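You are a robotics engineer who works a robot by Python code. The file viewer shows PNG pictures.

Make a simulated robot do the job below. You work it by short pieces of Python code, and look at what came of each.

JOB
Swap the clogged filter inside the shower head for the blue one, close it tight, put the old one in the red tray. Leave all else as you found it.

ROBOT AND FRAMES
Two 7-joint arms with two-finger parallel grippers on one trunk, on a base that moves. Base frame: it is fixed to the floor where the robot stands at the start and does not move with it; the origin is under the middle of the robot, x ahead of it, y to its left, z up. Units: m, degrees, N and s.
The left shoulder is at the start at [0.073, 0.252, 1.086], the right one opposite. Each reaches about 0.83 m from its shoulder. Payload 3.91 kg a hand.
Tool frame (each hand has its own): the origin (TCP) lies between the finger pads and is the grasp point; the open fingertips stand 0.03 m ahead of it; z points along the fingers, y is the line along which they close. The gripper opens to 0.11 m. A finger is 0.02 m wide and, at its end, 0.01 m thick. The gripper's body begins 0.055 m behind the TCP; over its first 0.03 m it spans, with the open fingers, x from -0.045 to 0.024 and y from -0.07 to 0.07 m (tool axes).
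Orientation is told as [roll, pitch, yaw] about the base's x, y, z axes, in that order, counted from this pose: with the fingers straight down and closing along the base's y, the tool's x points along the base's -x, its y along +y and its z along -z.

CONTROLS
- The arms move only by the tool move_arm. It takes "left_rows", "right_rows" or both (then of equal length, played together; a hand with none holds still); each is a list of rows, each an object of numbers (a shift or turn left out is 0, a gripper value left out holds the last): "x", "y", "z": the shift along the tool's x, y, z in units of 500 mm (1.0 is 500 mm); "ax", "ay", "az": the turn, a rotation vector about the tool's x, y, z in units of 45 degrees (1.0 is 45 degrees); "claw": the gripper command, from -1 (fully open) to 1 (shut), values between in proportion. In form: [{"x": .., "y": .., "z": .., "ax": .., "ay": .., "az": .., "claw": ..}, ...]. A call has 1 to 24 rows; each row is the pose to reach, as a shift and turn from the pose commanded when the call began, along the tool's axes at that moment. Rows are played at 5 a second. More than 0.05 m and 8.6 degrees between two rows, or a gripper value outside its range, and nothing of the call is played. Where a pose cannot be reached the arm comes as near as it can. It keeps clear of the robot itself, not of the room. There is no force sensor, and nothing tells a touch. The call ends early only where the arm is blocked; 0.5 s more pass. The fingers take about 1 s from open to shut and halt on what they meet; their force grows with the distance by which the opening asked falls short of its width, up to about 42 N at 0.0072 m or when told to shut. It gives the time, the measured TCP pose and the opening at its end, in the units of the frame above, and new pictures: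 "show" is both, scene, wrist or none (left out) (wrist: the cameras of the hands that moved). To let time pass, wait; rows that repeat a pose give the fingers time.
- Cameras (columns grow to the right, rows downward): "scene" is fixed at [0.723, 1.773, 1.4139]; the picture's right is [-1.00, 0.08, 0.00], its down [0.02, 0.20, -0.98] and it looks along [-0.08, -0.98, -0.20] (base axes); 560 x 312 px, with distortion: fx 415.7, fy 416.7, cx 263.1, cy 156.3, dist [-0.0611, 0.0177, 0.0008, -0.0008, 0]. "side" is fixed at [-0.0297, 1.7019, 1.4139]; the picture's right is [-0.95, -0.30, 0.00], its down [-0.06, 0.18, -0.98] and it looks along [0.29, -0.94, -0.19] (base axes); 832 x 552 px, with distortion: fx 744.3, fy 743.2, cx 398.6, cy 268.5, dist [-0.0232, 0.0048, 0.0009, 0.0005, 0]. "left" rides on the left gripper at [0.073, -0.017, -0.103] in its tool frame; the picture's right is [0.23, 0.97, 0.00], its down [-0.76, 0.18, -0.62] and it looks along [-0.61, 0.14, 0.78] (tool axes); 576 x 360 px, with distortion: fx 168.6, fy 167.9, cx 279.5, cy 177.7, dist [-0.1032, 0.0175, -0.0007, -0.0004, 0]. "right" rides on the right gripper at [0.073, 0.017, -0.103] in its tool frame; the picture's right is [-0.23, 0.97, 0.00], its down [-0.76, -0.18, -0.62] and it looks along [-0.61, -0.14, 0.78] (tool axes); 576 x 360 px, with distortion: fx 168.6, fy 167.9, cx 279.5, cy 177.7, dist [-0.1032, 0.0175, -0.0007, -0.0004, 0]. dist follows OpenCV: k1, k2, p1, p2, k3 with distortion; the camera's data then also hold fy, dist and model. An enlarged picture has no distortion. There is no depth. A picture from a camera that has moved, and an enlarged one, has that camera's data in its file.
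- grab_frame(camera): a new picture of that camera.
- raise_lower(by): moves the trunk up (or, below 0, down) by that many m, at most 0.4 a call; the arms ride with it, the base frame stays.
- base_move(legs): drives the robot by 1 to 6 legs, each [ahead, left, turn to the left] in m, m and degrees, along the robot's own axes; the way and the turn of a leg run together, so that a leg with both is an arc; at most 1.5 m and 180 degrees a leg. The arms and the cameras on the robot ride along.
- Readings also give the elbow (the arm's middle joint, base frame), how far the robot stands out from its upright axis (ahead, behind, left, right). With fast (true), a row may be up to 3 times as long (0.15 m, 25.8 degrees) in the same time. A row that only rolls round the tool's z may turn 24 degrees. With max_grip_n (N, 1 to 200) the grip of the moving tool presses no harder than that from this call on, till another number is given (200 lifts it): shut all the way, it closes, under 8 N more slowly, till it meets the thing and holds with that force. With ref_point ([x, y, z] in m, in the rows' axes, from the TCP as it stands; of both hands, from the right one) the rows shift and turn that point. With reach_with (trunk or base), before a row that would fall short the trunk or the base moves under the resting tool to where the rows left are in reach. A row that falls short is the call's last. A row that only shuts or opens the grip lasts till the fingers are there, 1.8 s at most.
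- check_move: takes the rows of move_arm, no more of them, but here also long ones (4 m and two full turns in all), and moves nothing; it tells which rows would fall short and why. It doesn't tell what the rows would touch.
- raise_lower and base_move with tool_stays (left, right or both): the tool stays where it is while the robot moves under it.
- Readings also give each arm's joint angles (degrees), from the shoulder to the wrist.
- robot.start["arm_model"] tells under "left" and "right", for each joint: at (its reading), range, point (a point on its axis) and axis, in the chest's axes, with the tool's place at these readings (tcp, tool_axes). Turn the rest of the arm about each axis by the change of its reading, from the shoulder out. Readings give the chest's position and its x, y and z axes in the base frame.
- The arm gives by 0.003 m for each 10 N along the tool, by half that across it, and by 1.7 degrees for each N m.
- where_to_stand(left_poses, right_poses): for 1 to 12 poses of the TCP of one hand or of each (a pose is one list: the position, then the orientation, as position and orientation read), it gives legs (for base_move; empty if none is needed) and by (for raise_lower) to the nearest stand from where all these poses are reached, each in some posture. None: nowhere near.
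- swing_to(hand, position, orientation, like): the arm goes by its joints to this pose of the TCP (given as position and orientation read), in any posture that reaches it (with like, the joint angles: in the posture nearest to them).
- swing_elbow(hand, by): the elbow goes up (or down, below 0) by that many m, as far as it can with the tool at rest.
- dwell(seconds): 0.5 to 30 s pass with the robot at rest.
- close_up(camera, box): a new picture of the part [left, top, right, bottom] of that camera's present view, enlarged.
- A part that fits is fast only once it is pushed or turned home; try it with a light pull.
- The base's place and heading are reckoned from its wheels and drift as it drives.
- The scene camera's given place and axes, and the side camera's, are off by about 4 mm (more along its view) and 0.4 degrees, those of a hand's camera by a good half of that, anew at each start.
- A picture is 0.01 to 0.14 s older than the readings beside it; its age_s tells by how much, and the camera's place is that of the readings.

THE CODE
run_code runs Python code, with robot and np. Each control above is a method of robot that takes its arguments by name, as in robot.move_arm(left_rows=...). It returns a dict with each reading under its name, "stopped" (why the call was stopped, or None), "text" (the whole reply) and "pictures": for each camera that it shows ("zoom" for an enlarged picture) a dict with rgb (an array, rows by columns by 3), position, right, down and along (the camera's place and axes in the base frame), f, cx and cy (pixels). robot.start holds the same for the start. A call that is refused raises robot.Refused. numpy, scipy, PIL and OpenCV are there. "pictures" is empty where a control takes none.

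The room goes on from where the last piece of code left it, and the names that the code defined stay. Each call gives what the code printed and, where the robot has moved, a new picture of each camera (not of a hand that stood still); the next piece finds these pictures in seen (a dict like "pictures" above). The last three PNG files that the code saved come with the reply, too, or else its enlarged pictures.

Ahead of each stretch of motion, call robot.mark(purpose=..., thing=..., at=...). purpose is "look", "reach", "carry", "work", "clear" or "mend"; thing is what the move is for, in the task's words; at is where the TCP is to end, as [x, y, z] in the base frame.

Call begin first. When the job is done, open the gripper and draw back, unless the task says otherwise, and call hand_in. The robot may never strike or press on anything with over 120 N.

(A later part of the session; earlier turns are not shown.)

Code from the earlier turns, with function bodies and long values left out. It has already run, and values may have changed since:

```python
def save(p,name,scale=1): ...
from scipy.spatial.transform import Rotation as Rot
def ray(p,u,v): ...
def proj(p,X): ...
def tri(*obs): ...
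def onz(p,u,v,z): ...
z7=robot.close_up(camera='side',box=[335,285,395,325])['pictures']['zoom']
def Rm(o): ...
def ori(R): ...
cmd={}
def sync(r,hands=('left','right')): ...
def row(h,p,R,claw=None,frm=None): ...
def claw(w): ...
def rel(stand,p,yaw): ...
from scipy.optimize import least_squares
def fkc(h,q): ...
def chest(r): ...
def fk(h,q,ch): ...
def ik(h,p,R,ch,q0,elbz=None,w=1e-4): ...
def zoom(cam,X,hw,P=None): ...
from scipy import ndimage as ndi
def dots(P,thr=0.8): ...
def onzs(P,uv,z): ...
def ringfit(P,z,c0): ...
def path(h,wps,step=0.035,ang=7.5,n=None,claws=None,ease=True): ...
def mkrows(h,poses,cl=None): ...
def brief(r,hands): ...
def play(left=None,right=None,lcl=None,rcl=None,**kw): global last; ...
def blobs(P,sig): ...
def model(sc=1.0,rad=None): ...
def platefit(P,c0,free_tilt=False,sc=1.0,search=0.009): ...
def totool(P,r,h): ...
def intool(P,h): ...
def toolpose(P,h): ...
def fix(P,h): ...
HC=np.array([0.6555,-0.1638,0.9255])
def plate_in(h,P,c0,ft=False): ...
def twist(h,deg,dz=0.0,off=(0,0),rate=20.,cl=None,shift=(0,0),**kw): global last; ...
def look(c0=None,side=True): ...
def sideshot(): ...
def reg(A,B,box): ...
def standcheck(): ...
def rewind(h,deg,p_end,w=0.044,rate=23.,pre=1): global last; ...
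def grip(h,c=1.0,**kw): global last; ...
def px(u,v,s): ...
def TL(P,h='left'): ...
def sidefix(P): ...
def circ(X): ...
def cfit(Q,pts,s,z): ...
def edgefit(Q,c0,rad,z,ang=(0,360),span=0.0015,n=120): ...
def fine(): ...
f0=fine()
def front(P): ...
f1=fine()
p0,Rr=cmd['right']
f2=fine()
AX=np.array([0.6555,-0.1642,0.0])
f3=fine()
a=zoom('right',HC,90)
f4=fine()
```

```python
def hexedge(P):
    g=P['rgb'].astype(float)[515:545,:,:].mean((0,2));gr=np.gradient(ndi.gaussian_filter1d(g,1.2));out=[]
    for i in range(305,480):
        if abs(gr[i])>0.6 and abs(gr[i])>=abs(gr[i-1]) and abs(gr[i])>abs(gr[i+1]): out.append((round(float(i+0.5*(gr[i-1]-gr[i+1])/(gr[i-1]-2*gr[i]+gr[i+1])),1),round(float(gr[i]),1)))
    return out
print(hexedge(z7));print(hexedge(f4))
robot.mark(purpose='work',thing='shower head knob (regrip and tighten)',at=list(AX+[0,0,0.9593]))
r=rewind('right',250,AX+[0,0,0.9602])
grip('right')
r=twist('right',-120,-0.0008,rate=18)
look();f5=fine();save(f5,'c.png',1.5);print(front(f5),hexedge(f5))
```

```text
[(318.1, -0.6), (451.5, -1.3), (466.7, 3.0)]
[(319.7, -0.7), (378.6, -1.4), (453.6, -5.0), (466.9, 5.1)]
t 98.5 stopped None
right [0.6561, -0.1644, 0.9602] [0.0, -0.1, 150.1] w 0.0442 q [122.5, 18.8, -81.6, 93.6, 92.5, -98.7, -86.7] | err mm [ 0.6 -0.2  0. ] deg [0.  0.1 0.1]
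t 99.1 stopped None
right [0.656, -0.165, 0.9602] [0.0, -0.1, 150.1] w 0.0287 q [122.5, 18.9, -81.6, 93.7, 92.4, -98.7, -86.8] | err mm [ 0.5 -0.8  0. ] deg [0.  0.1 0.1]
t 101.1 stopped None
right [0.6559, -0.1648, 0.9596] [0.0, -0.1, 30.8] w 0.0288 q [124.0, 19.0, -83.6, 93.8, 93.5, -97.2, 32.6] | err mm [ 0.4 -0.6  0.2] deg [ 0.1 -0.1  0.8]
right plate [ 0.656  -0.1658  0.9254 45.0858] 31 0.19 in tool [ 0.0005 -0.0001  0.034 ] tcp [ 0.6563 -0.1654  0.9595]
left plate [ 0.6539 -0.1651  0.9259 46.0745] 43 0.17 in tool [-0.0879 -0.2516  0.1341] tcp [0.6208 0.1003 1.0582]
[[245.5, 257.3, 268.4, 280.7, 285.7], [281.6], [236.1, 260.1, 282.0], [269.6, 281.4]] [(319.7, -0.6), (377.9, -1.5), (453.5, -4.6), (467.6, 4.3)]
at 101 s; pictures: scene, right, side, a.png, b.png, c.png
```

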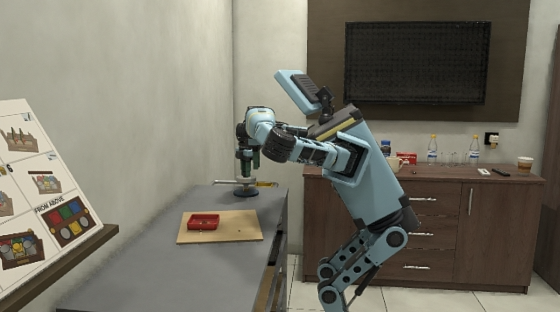

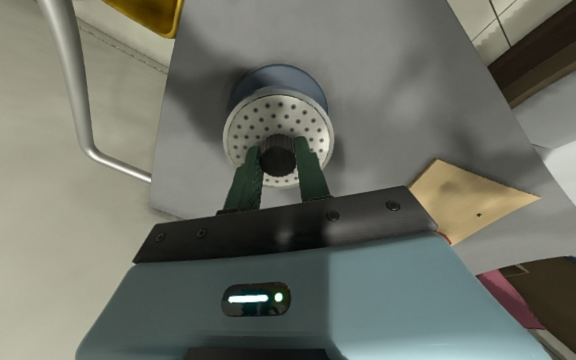

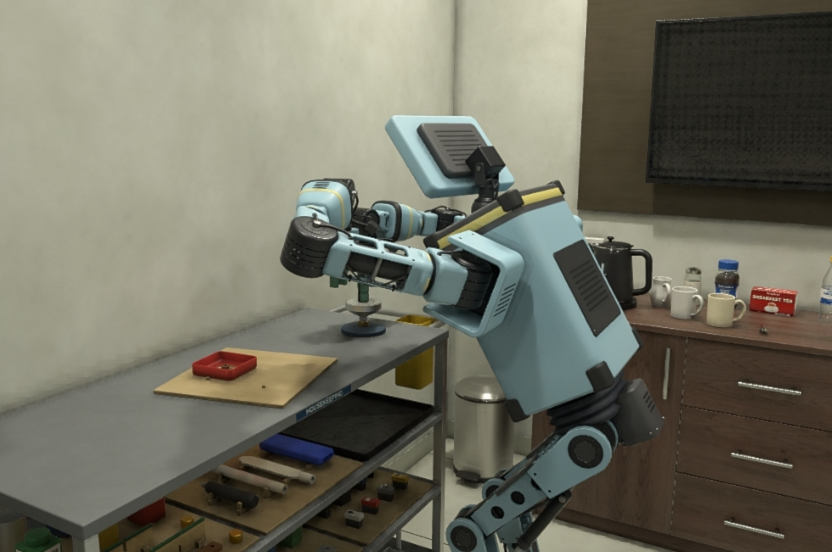

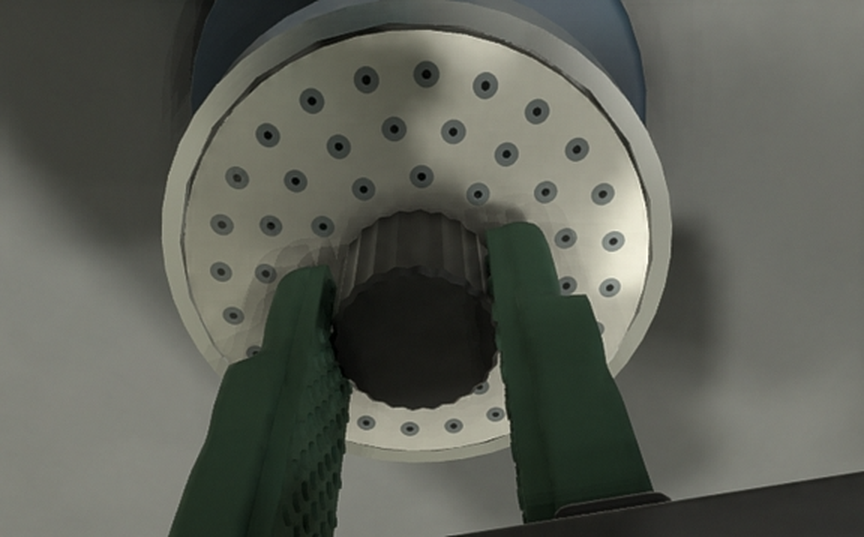

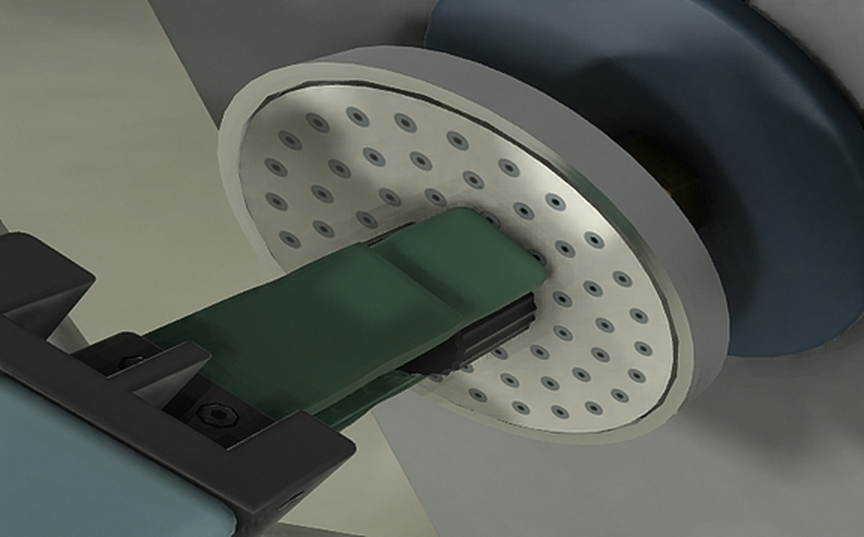

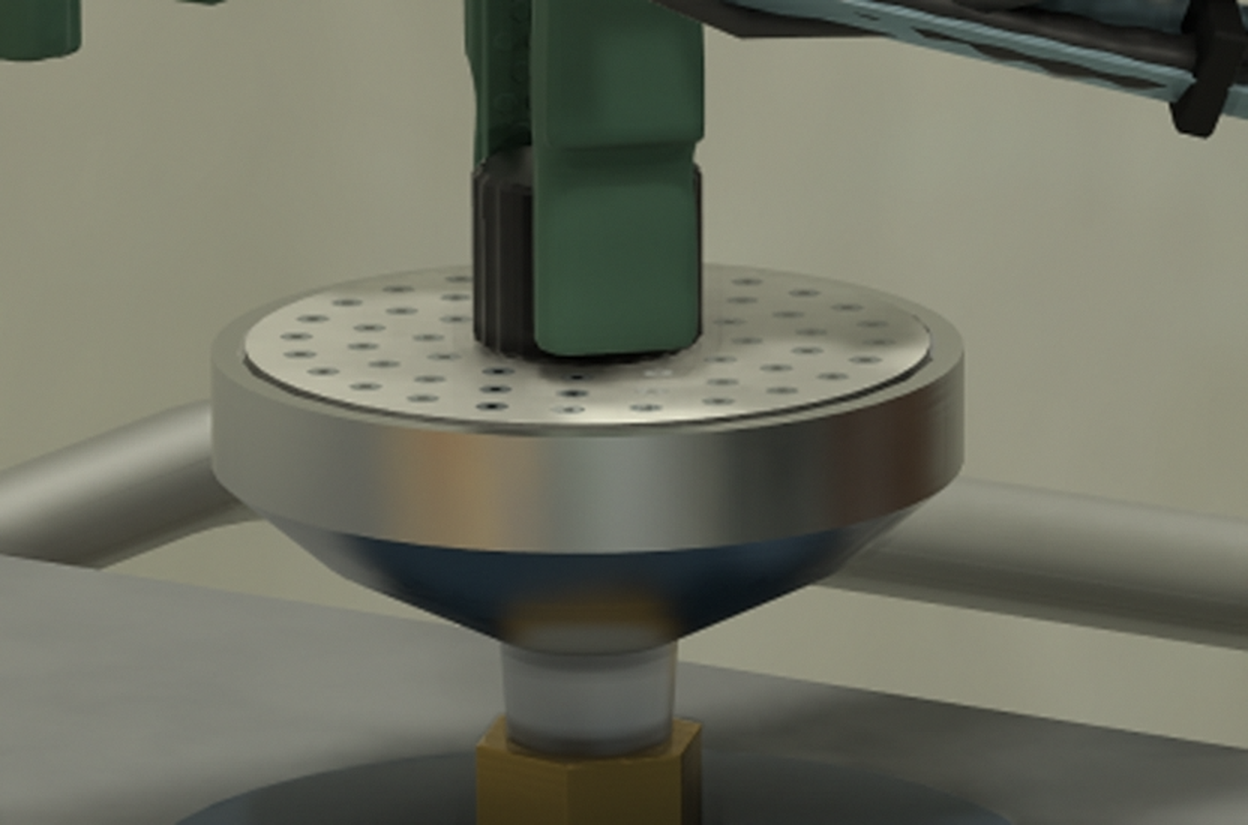

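```python
def sidefit(P,ph0=None):
    # rectify to the plate's plane, find dots, fit picture shift and phase
    c0=np.array([0.655,-0.154,0.9304]);Q=dict(P);u0=proj(Q,c0)[0]
    Q['cx']+=390.7-u0[0];Q['cy']+=229-u0[1]
    g=P['rgb'].astype(float).mean(2);M=model()
    gs=ndi.gaussian_filter(g,(1.0,3.0));bg=ndi.gaussian_filter(g,(3.0,9.0));resp=np.clip((bg-gs)/bg,-0.1,0.1)
    def uvs(x):
        X=Rot.from_euler('z',x[2],degrees=True).apply(M*x[3])+c0;return proj(Q,X)+x[:2]
    def sc(x):
        uv=uvs(x);k=~((abs(uv[:,0]-390)<95)&(uv[:,1]<243));return -ndi.map_coordinates(resp,[uv[k,1],uv[k,0]],order=3,prefilter=False).mean()
    best=min(((sc(np.array([0,dv,ph,1.0])),dv,ph) for dv in np.arange(-26,4,1.0) for ph in np.arange(0,60,2.0)))
    from scipy.optimize import minimize
    x0=np.array([0,best[1],best[2],1.0]);s=minimize(sc,x0,method='Nelder-Mead',options=dict(initial_simplex=np.vstack([x0,x0+np.diag([1,.5,1,.005])]),xatol=1e-3,fatol=1e-7,maxiter=2000))
    return s.x.round(3),round(s.fun,4)
for nm,P in (('start',z7),('f0',f0),('f1',f1),('f3',f3),('f4',f4),('f5',f5)): print(nm,sidefit(P),'rim',reg(z7,P,(130,280,330,375)),reg(z7,P,(470,280,650,375)))
```

```text
start (array([-1.23 , -2.244,  8.817,  0.995]), np.float64(-0.1)) rim (np.float64(-0.0), np.float64(0.05), 1.0) (np.float64(0.01), np.float64(0.04), 1.0)
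f0 (array([ -0.819, -24.801,  47.734,   0.983]), np.float64(-0.0971)) rim (np.float64(0.75), np.float64(-0.04), 0.942) (np.float64(-1.4), np.float64(0.19), 0.883)
f1 (array([  0.391, -15.859,  24.136,   1.003]), np.float64(-0.0915)) rim (np.float64(0.41), np.float64(-0.62), 0.951) (np.float64(-2.15), np.float64(0.24), 0.885)
f3 (array([  0.112, -10.185,  55.622,   1.003]), np.float64(-0.0919)) rim (np.float64(0.55), np.float64(-0.68), 0.96) (np.float64(-2.02), np.float64(0.08), 0.902)
f4 (array([-1.674, -5.057, 28.682,  0.999]), np.float64(-0.0913)) rim (np.float64(0.68), np.float64(-0.95), 0.964) (np.float64(-2.37), np.float64(-0.05), 0.889)
f5 (array([ 2.027, -2.846, 45.654,  0.995]), np.float64(-0.0941)) rim (np.float64(1.31), np.float64(-1.17), 0.986) (np.float64(-1.43), np.float64(-0.36), 0.931)
at 101 s; pictures: none, as the robot has not moved
```

```python
def sidefit2(P):
    x,_=sidefit(P);c0=np.array([0.655,-0.154,0.9304]);Q=dict(P);u0=proj(Q,c0)[0];Q['cx']+=390.7-u0[0];Q['cy']+=229-u0[1]
    g=P['rgb'].astype(float).mean(2);M=model()
    def uvs(x): return proj(Q,Rot.from_euler('z',x[2],degrees=True).apply(M*x[3])+c0)+x[:2]
    for it in range(3):
        uv=uvs(x);obs=[];idx=[]
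        for i,(u,v) in enumerate(uv):
            if abs(u-390)<160 and v<243+x[1]: continue
            U,V=np.meshgrid(u+np.arange(-16,16.1,.5),v+np.arange(-5,5.1,.25));I=ndi.map_coordinates(g,[V,U],order=1)
            e=((U-u)/16)**2+((V-v)/5)**2;ring=(e>0.75)&(e<1.1)
            A=np.c_[np.ones(ring.sum()),U[ring]-u,V[ring]-v];co=np.linalg.lstsq(A,I[ring],rcond=None)[0];bg=co[0]+co[1]*(U-u)+co[2]*(V-v)
            w=np.clip((bg-I)/bg-0.03,0,None)*(e<0.8)
            if w.max()>0.12: obs.append(((w*U).sum()/w.sum(),(w*V).sum()/w.sum()));idx.append(i)
        obs=np.array(obs);s=least_squares(lambda y:((uvs(np.r_[y,0.997])[idx]-obs)*[0.3,1]).ravel(),x[:3],loss='soft_l1',f_scale=0.15);x=np.r_[s.x,0.997]
    col=ndi.gaussian_filter1d(g[355:380,385:430].mean(1),0.8);gr=-np.gradient(col);i=gr.argmax();rim=355+i+0.5*(gr[i-1]-gr[i+1])/(gr[i-1]-2*gr[i]+gr[i+1])
    return x[:3].round(2),len(idx),round(float(np.median(abs(s.fun))),2),'rim',round(float(rim),2),'rel',round(float(x[1]-rim+368),2)
for nm,P in (('start',z7),('f1',f1),('f2',f2),('f3',f3),('f4',f4),('f5',f5),('f5b',fine())): print(nm,sidefit2(P))
```

```text
start (array([ 0.88, -2.41,  8.73]), 28, 0.18, 'rim', 368.9, 'rel', -3.31)
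f1 (array([  1.07, -16.33,  24.92]), 27, 0.27, 'rim', 368.32, 'rel', -16.65)
f2 (array([  0.96, -16.27,  23.93]), 27, 0.24, 'rim', 368.31, 'rel', -16.58)
f3 (array([  1.47, -10.69,  55.63]), 24, 0.25, 'rim', 368.33, 'rel', -11.02)
f4 (array([ 1.64, -5.01, 28.08]), 25, 0.16, 'rim', 368.33, 'rel', -5.34)
f5 (array([ 2.23, -3.4 , 45.42]), 24, 0.18, 'rim', 368.12, 'rel', -3.52)
f5b (array([ 2.23, -3.4 , 45.42]), 24, 0.18, 'rim', 368.12, 'rel', -3.52)
at 101 s; pictures: 283_zoom.png
```

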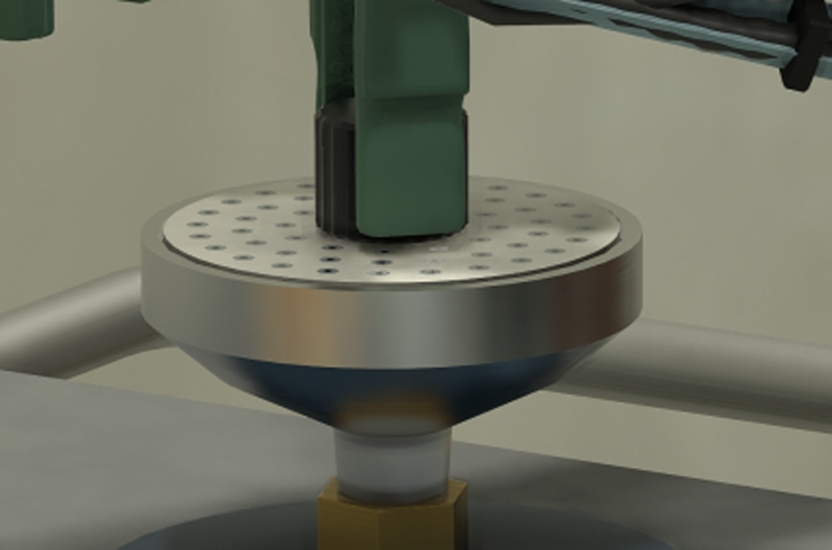

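```python
robot.mark(purpose='work',thing='shower head knob (tighten)',at=list(cmd['right'][0]))
r=twist('right',-20,-0.0002,rate=8,cl=1.0)
look();f6=fine();save(f6,'c.png',1.5);print(sidefit2(f6),hexedge(f6))
```

```text
t 102.2 stopped None
right [0.6552, -0.1632, 0.96] [0.0, 0.0, 11.1] w 0.0289 q [124.3, 19.1, -84.4, 93.7, 94.0, -96.6, 52.2] | err mm [-0.3  1.   0.8] deg [0.  0.  1.1]
right plate [ 0.6541 -0.1644  0.9258 34.0725] 32 0.22 in tool [ 0.0007 -0.0001  0.0338] tcp [ 0.6549 -0.1642  0.9596]
left plate [ 0.6539 -0.1644  0.9255 34.309 ] 42 0.18 in tool [-0.0876 -0.2511  0.1343] tcp [0.6211 0.1005 1.0579]
(array([ 1.94, -2.79, 33.65]), 28, 0.23, 'rim', 368.77, 'rel', -3.56) [(312.3, 0.7), (315.6, -1.3), (441.4, -3.2), (470.8, 2.9)]
at 102 s; pictures: scene, right, side, a.png, b.png, c.png
```

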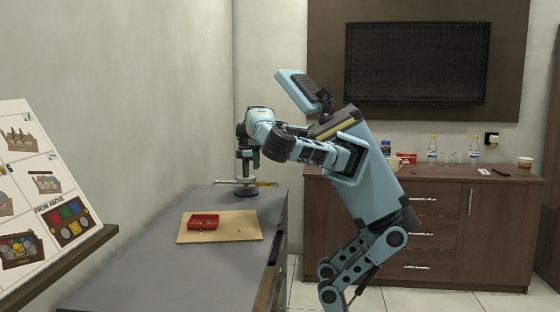

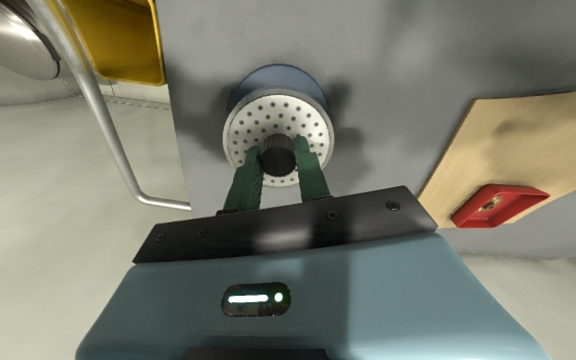

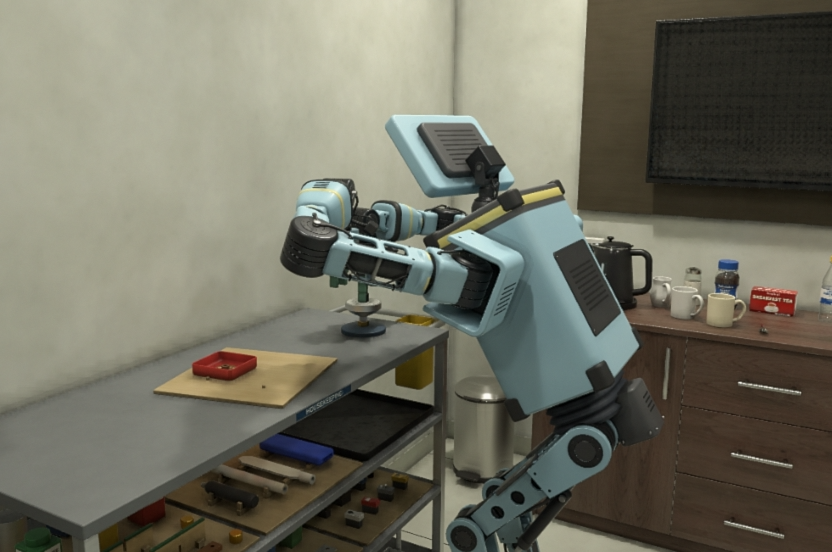

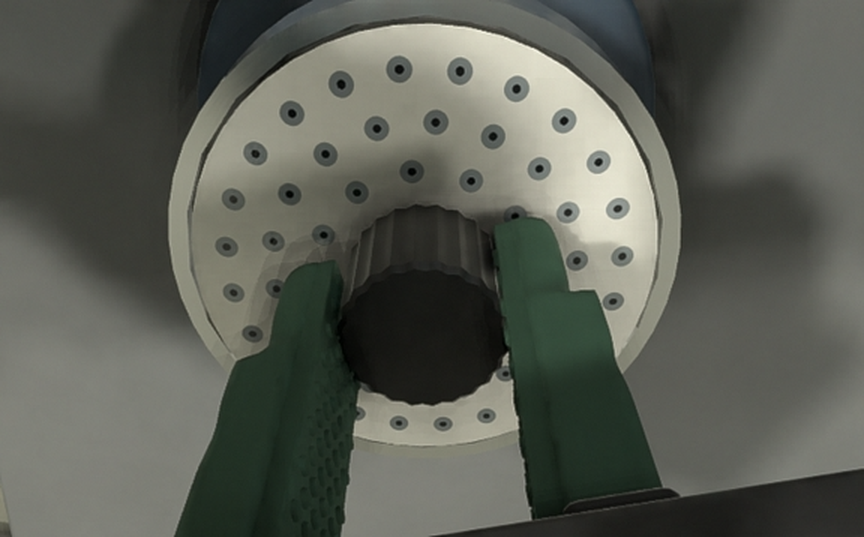

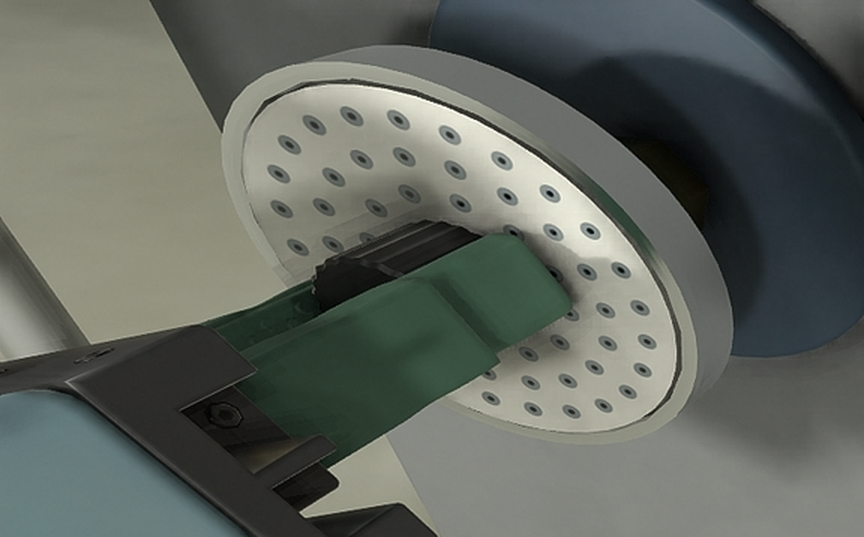

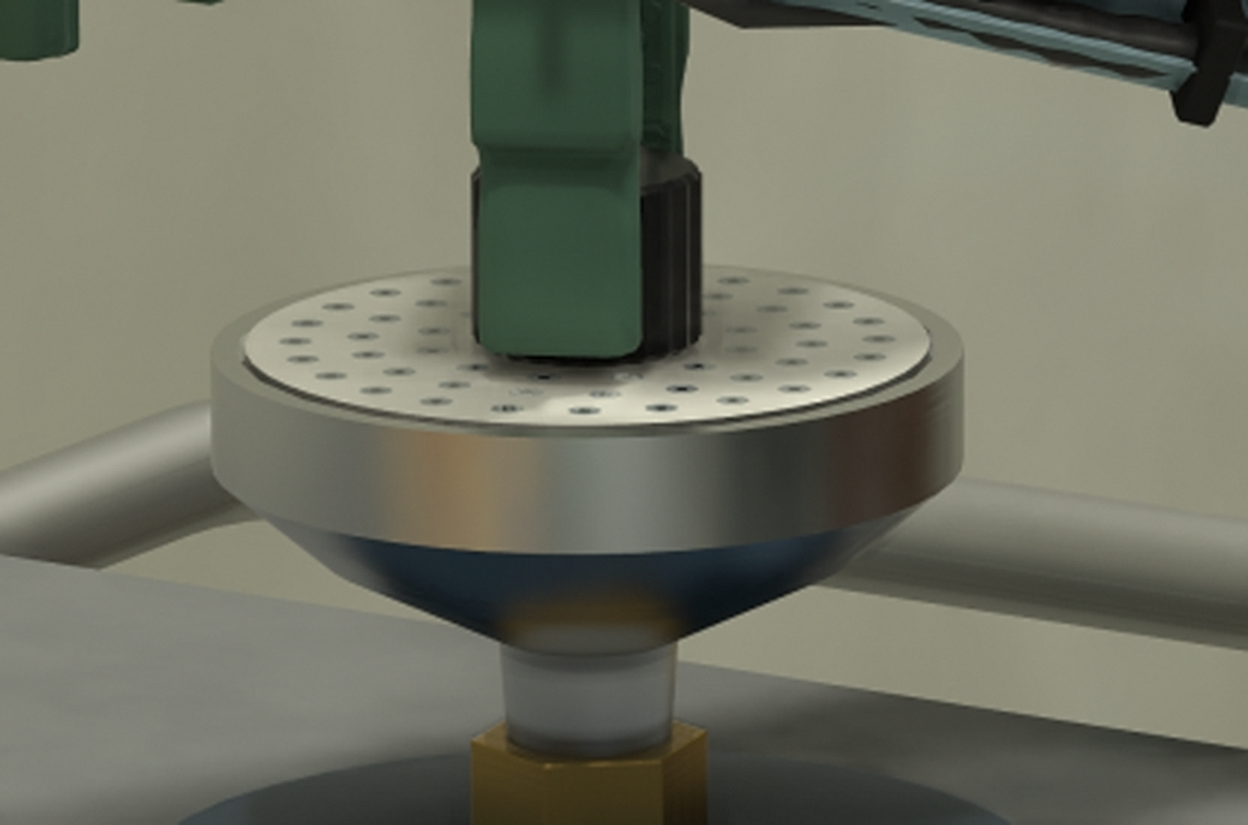

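```python
p0,Rr=cmd['right'];END=np.array([0.59,-0.27,1.08])
robot.mark(purpose='clear',thing='shower head',at=list(END))
grip('right',claw(0.05))
rp=path('right',[(p0+[0,0,0.045],Rr),(p0+[-0.012,-0.02,0.08],Rr),(END,Rr)],step=0.035)
lp=path('left',[((0.58,0.11,1.08),Rm([0,0,-12]))],n=len(rp))
chk=robot.check_move(left_rows=mkrows('left',lp),right_rows=mkrows('right',rp))['text'];print(len(rp),chk)
if 'every row' in chk:
    r=play(left=lp,right=rp,lcl=list(np.linspace(claw(0.04),-1,len(rp))),rcl=list(np.linspace(claw(0.05),-1,len(rp))))
f7=fine();save(f7,'a.png',1.5);print('end',sidefit2(f7),'start',sidefit2(z7));print(front(f7),front(z7),hexedge(f7))
b=robot.close_up(camera='side',box=[150,280,420,420])['pictures']['zoom'];save(b,'b.png',1.5)
c=zoom('left',[0.83,0.275,0.86],56);save(c,'c.png',1.5)
```

```text
t 102.7 stopped None
right [0.6552, -0.1635, 0.96] [0.0, 0.0, 10.1] w 0.0498 q [124.2, 19.1, -84.4, 93.6, 94.0, -96.6, 53.1] | err mm [-0.3  0.7  0.8] deg [0.  0.  0.1]
8 every row is in reach
t 104.9 stopped None
left [0.5801, 0.1083, 1.0795] [0.1, 0.1, -12.2] w 0.1094 q [144.5, 50.5, -81.1, 123.6, -61.7, 103.3, -102.6] | err mm [ 0.1 -1.7 -0.5] deg [ 0.1  0.1 -0.2]
right [0.591, -0.2705, 1.0792] [0.0, -0.1, 10.0] w 0.1097 q [140.7, 37.8, -83.1, 104.8, 110.6, -103.9, 48.8] | err mm [ 1.  -0.5 -0.8] deg [ 0.  -0.1 -0. ]
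end (array([ 2.03, -2.96, 33.25]), 28, 0.21, 'rim', 368.64, 'rel', -3.6) start (array([ 0.88, -2.41,  8.73]), 28, 0.18, 'rim', 368.9, 'rel', -3.31)
[[269.7, 281.2], [249.2, 259.4, 282.1, 287.5], [260.6, 271.1, 282.9, 287.8], [248.8, 281.8, 287.5]] [[244.7, 259.0, 281.5], [271.1, 283.1, 287.8], [261.1, 283.2], [248.6, 282.7]] [(312.5, 0.7), (315.7, -1.4), (440.4, -1.3), (470.5, 1.7)]
at 105 s; pictures: scene, right, left, side, a.png, b.png, c.png
```

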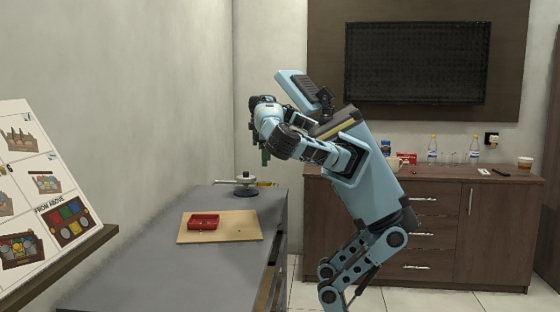

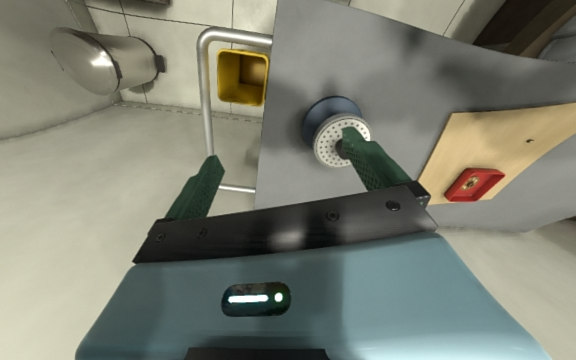

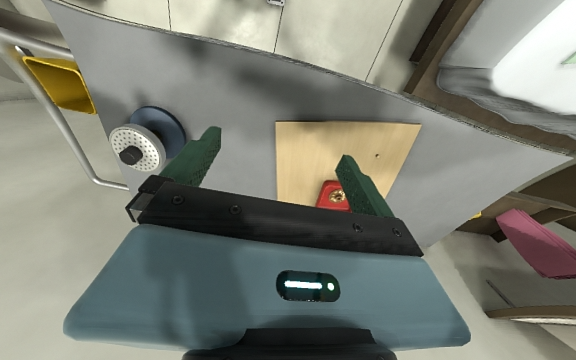

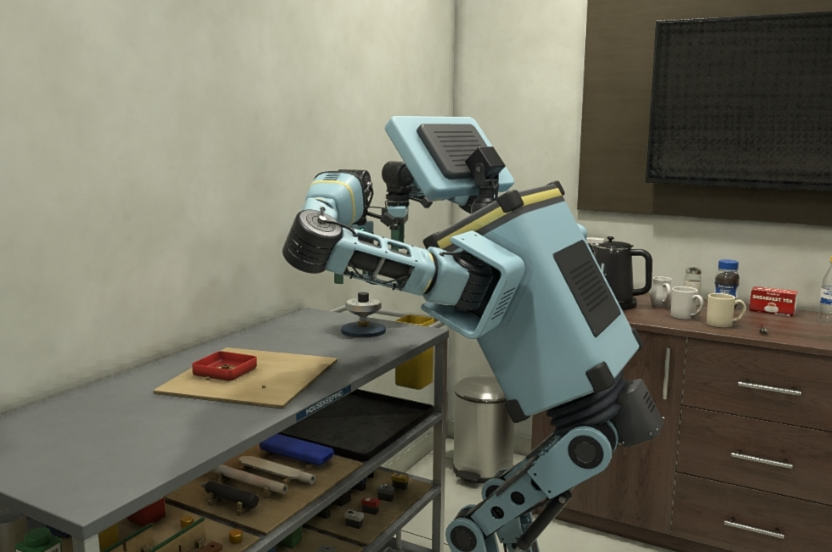

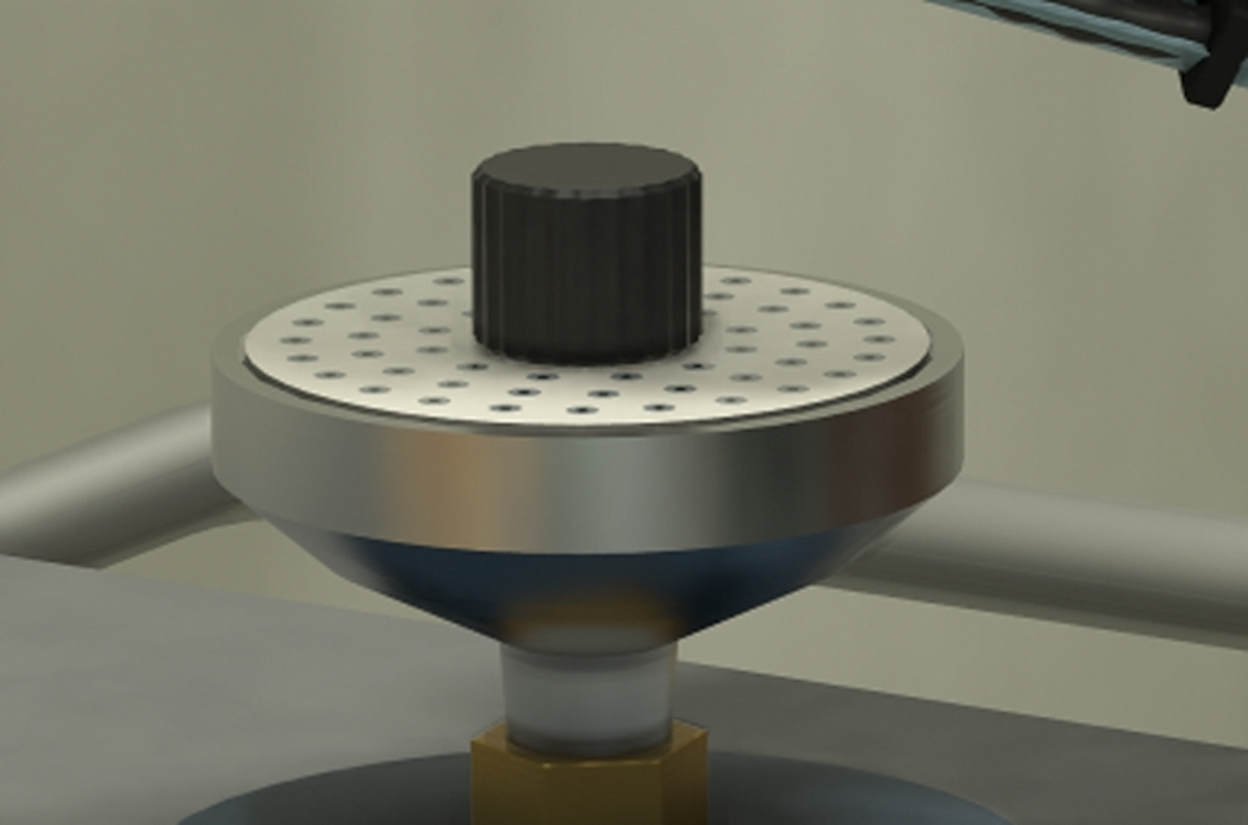

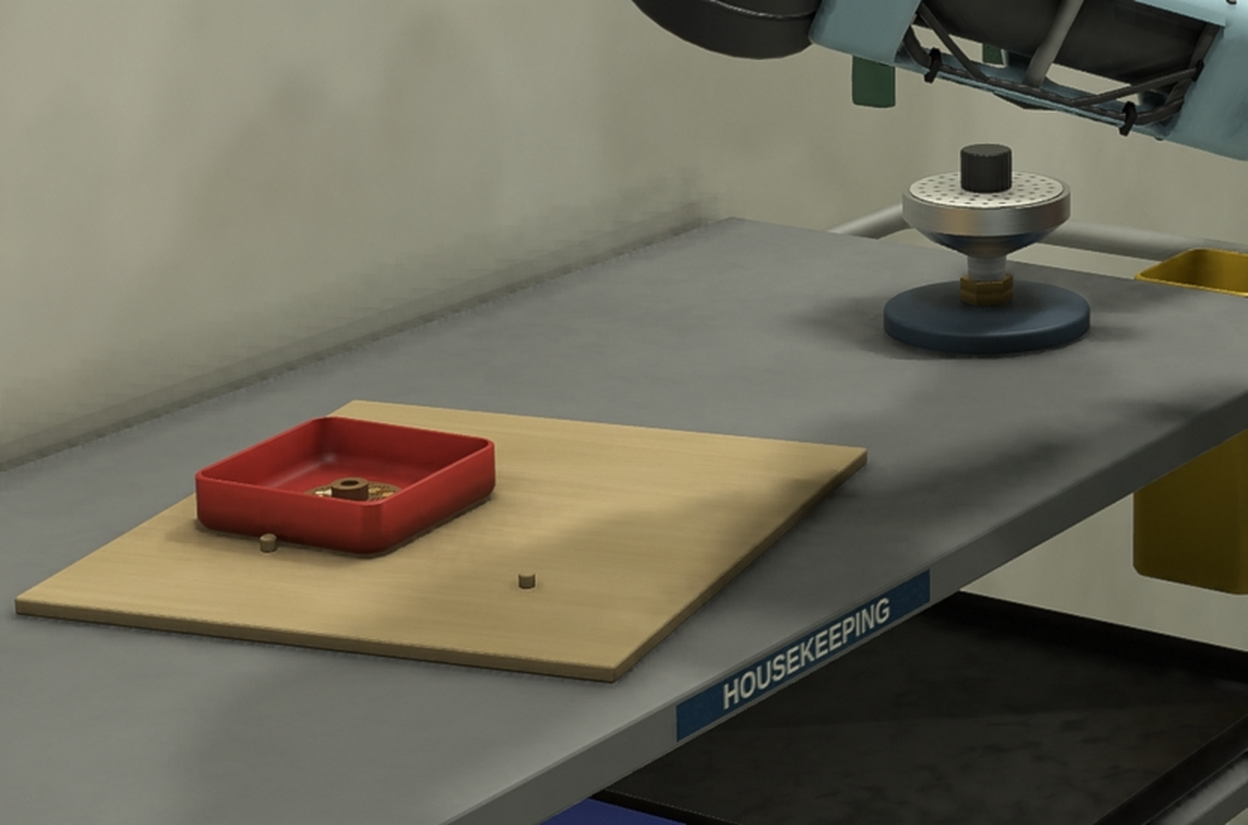

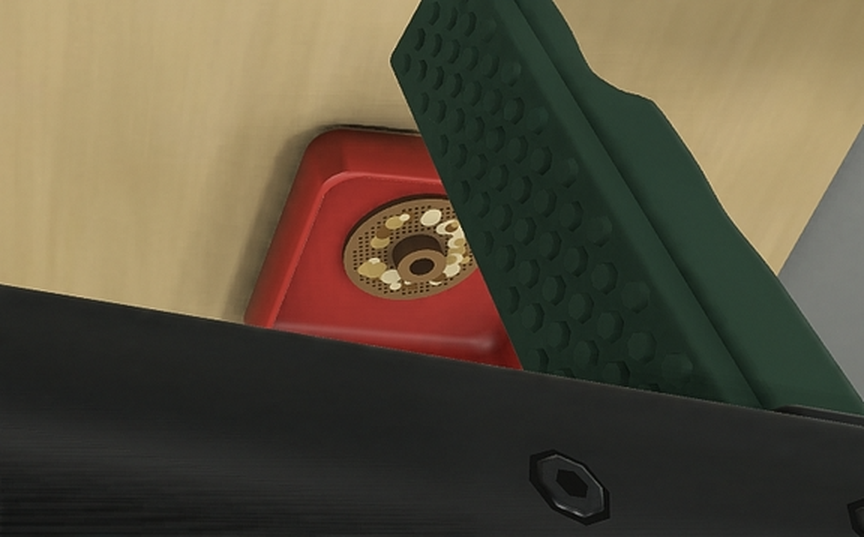

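Request:
hand_in()

```text
Handed in.
```

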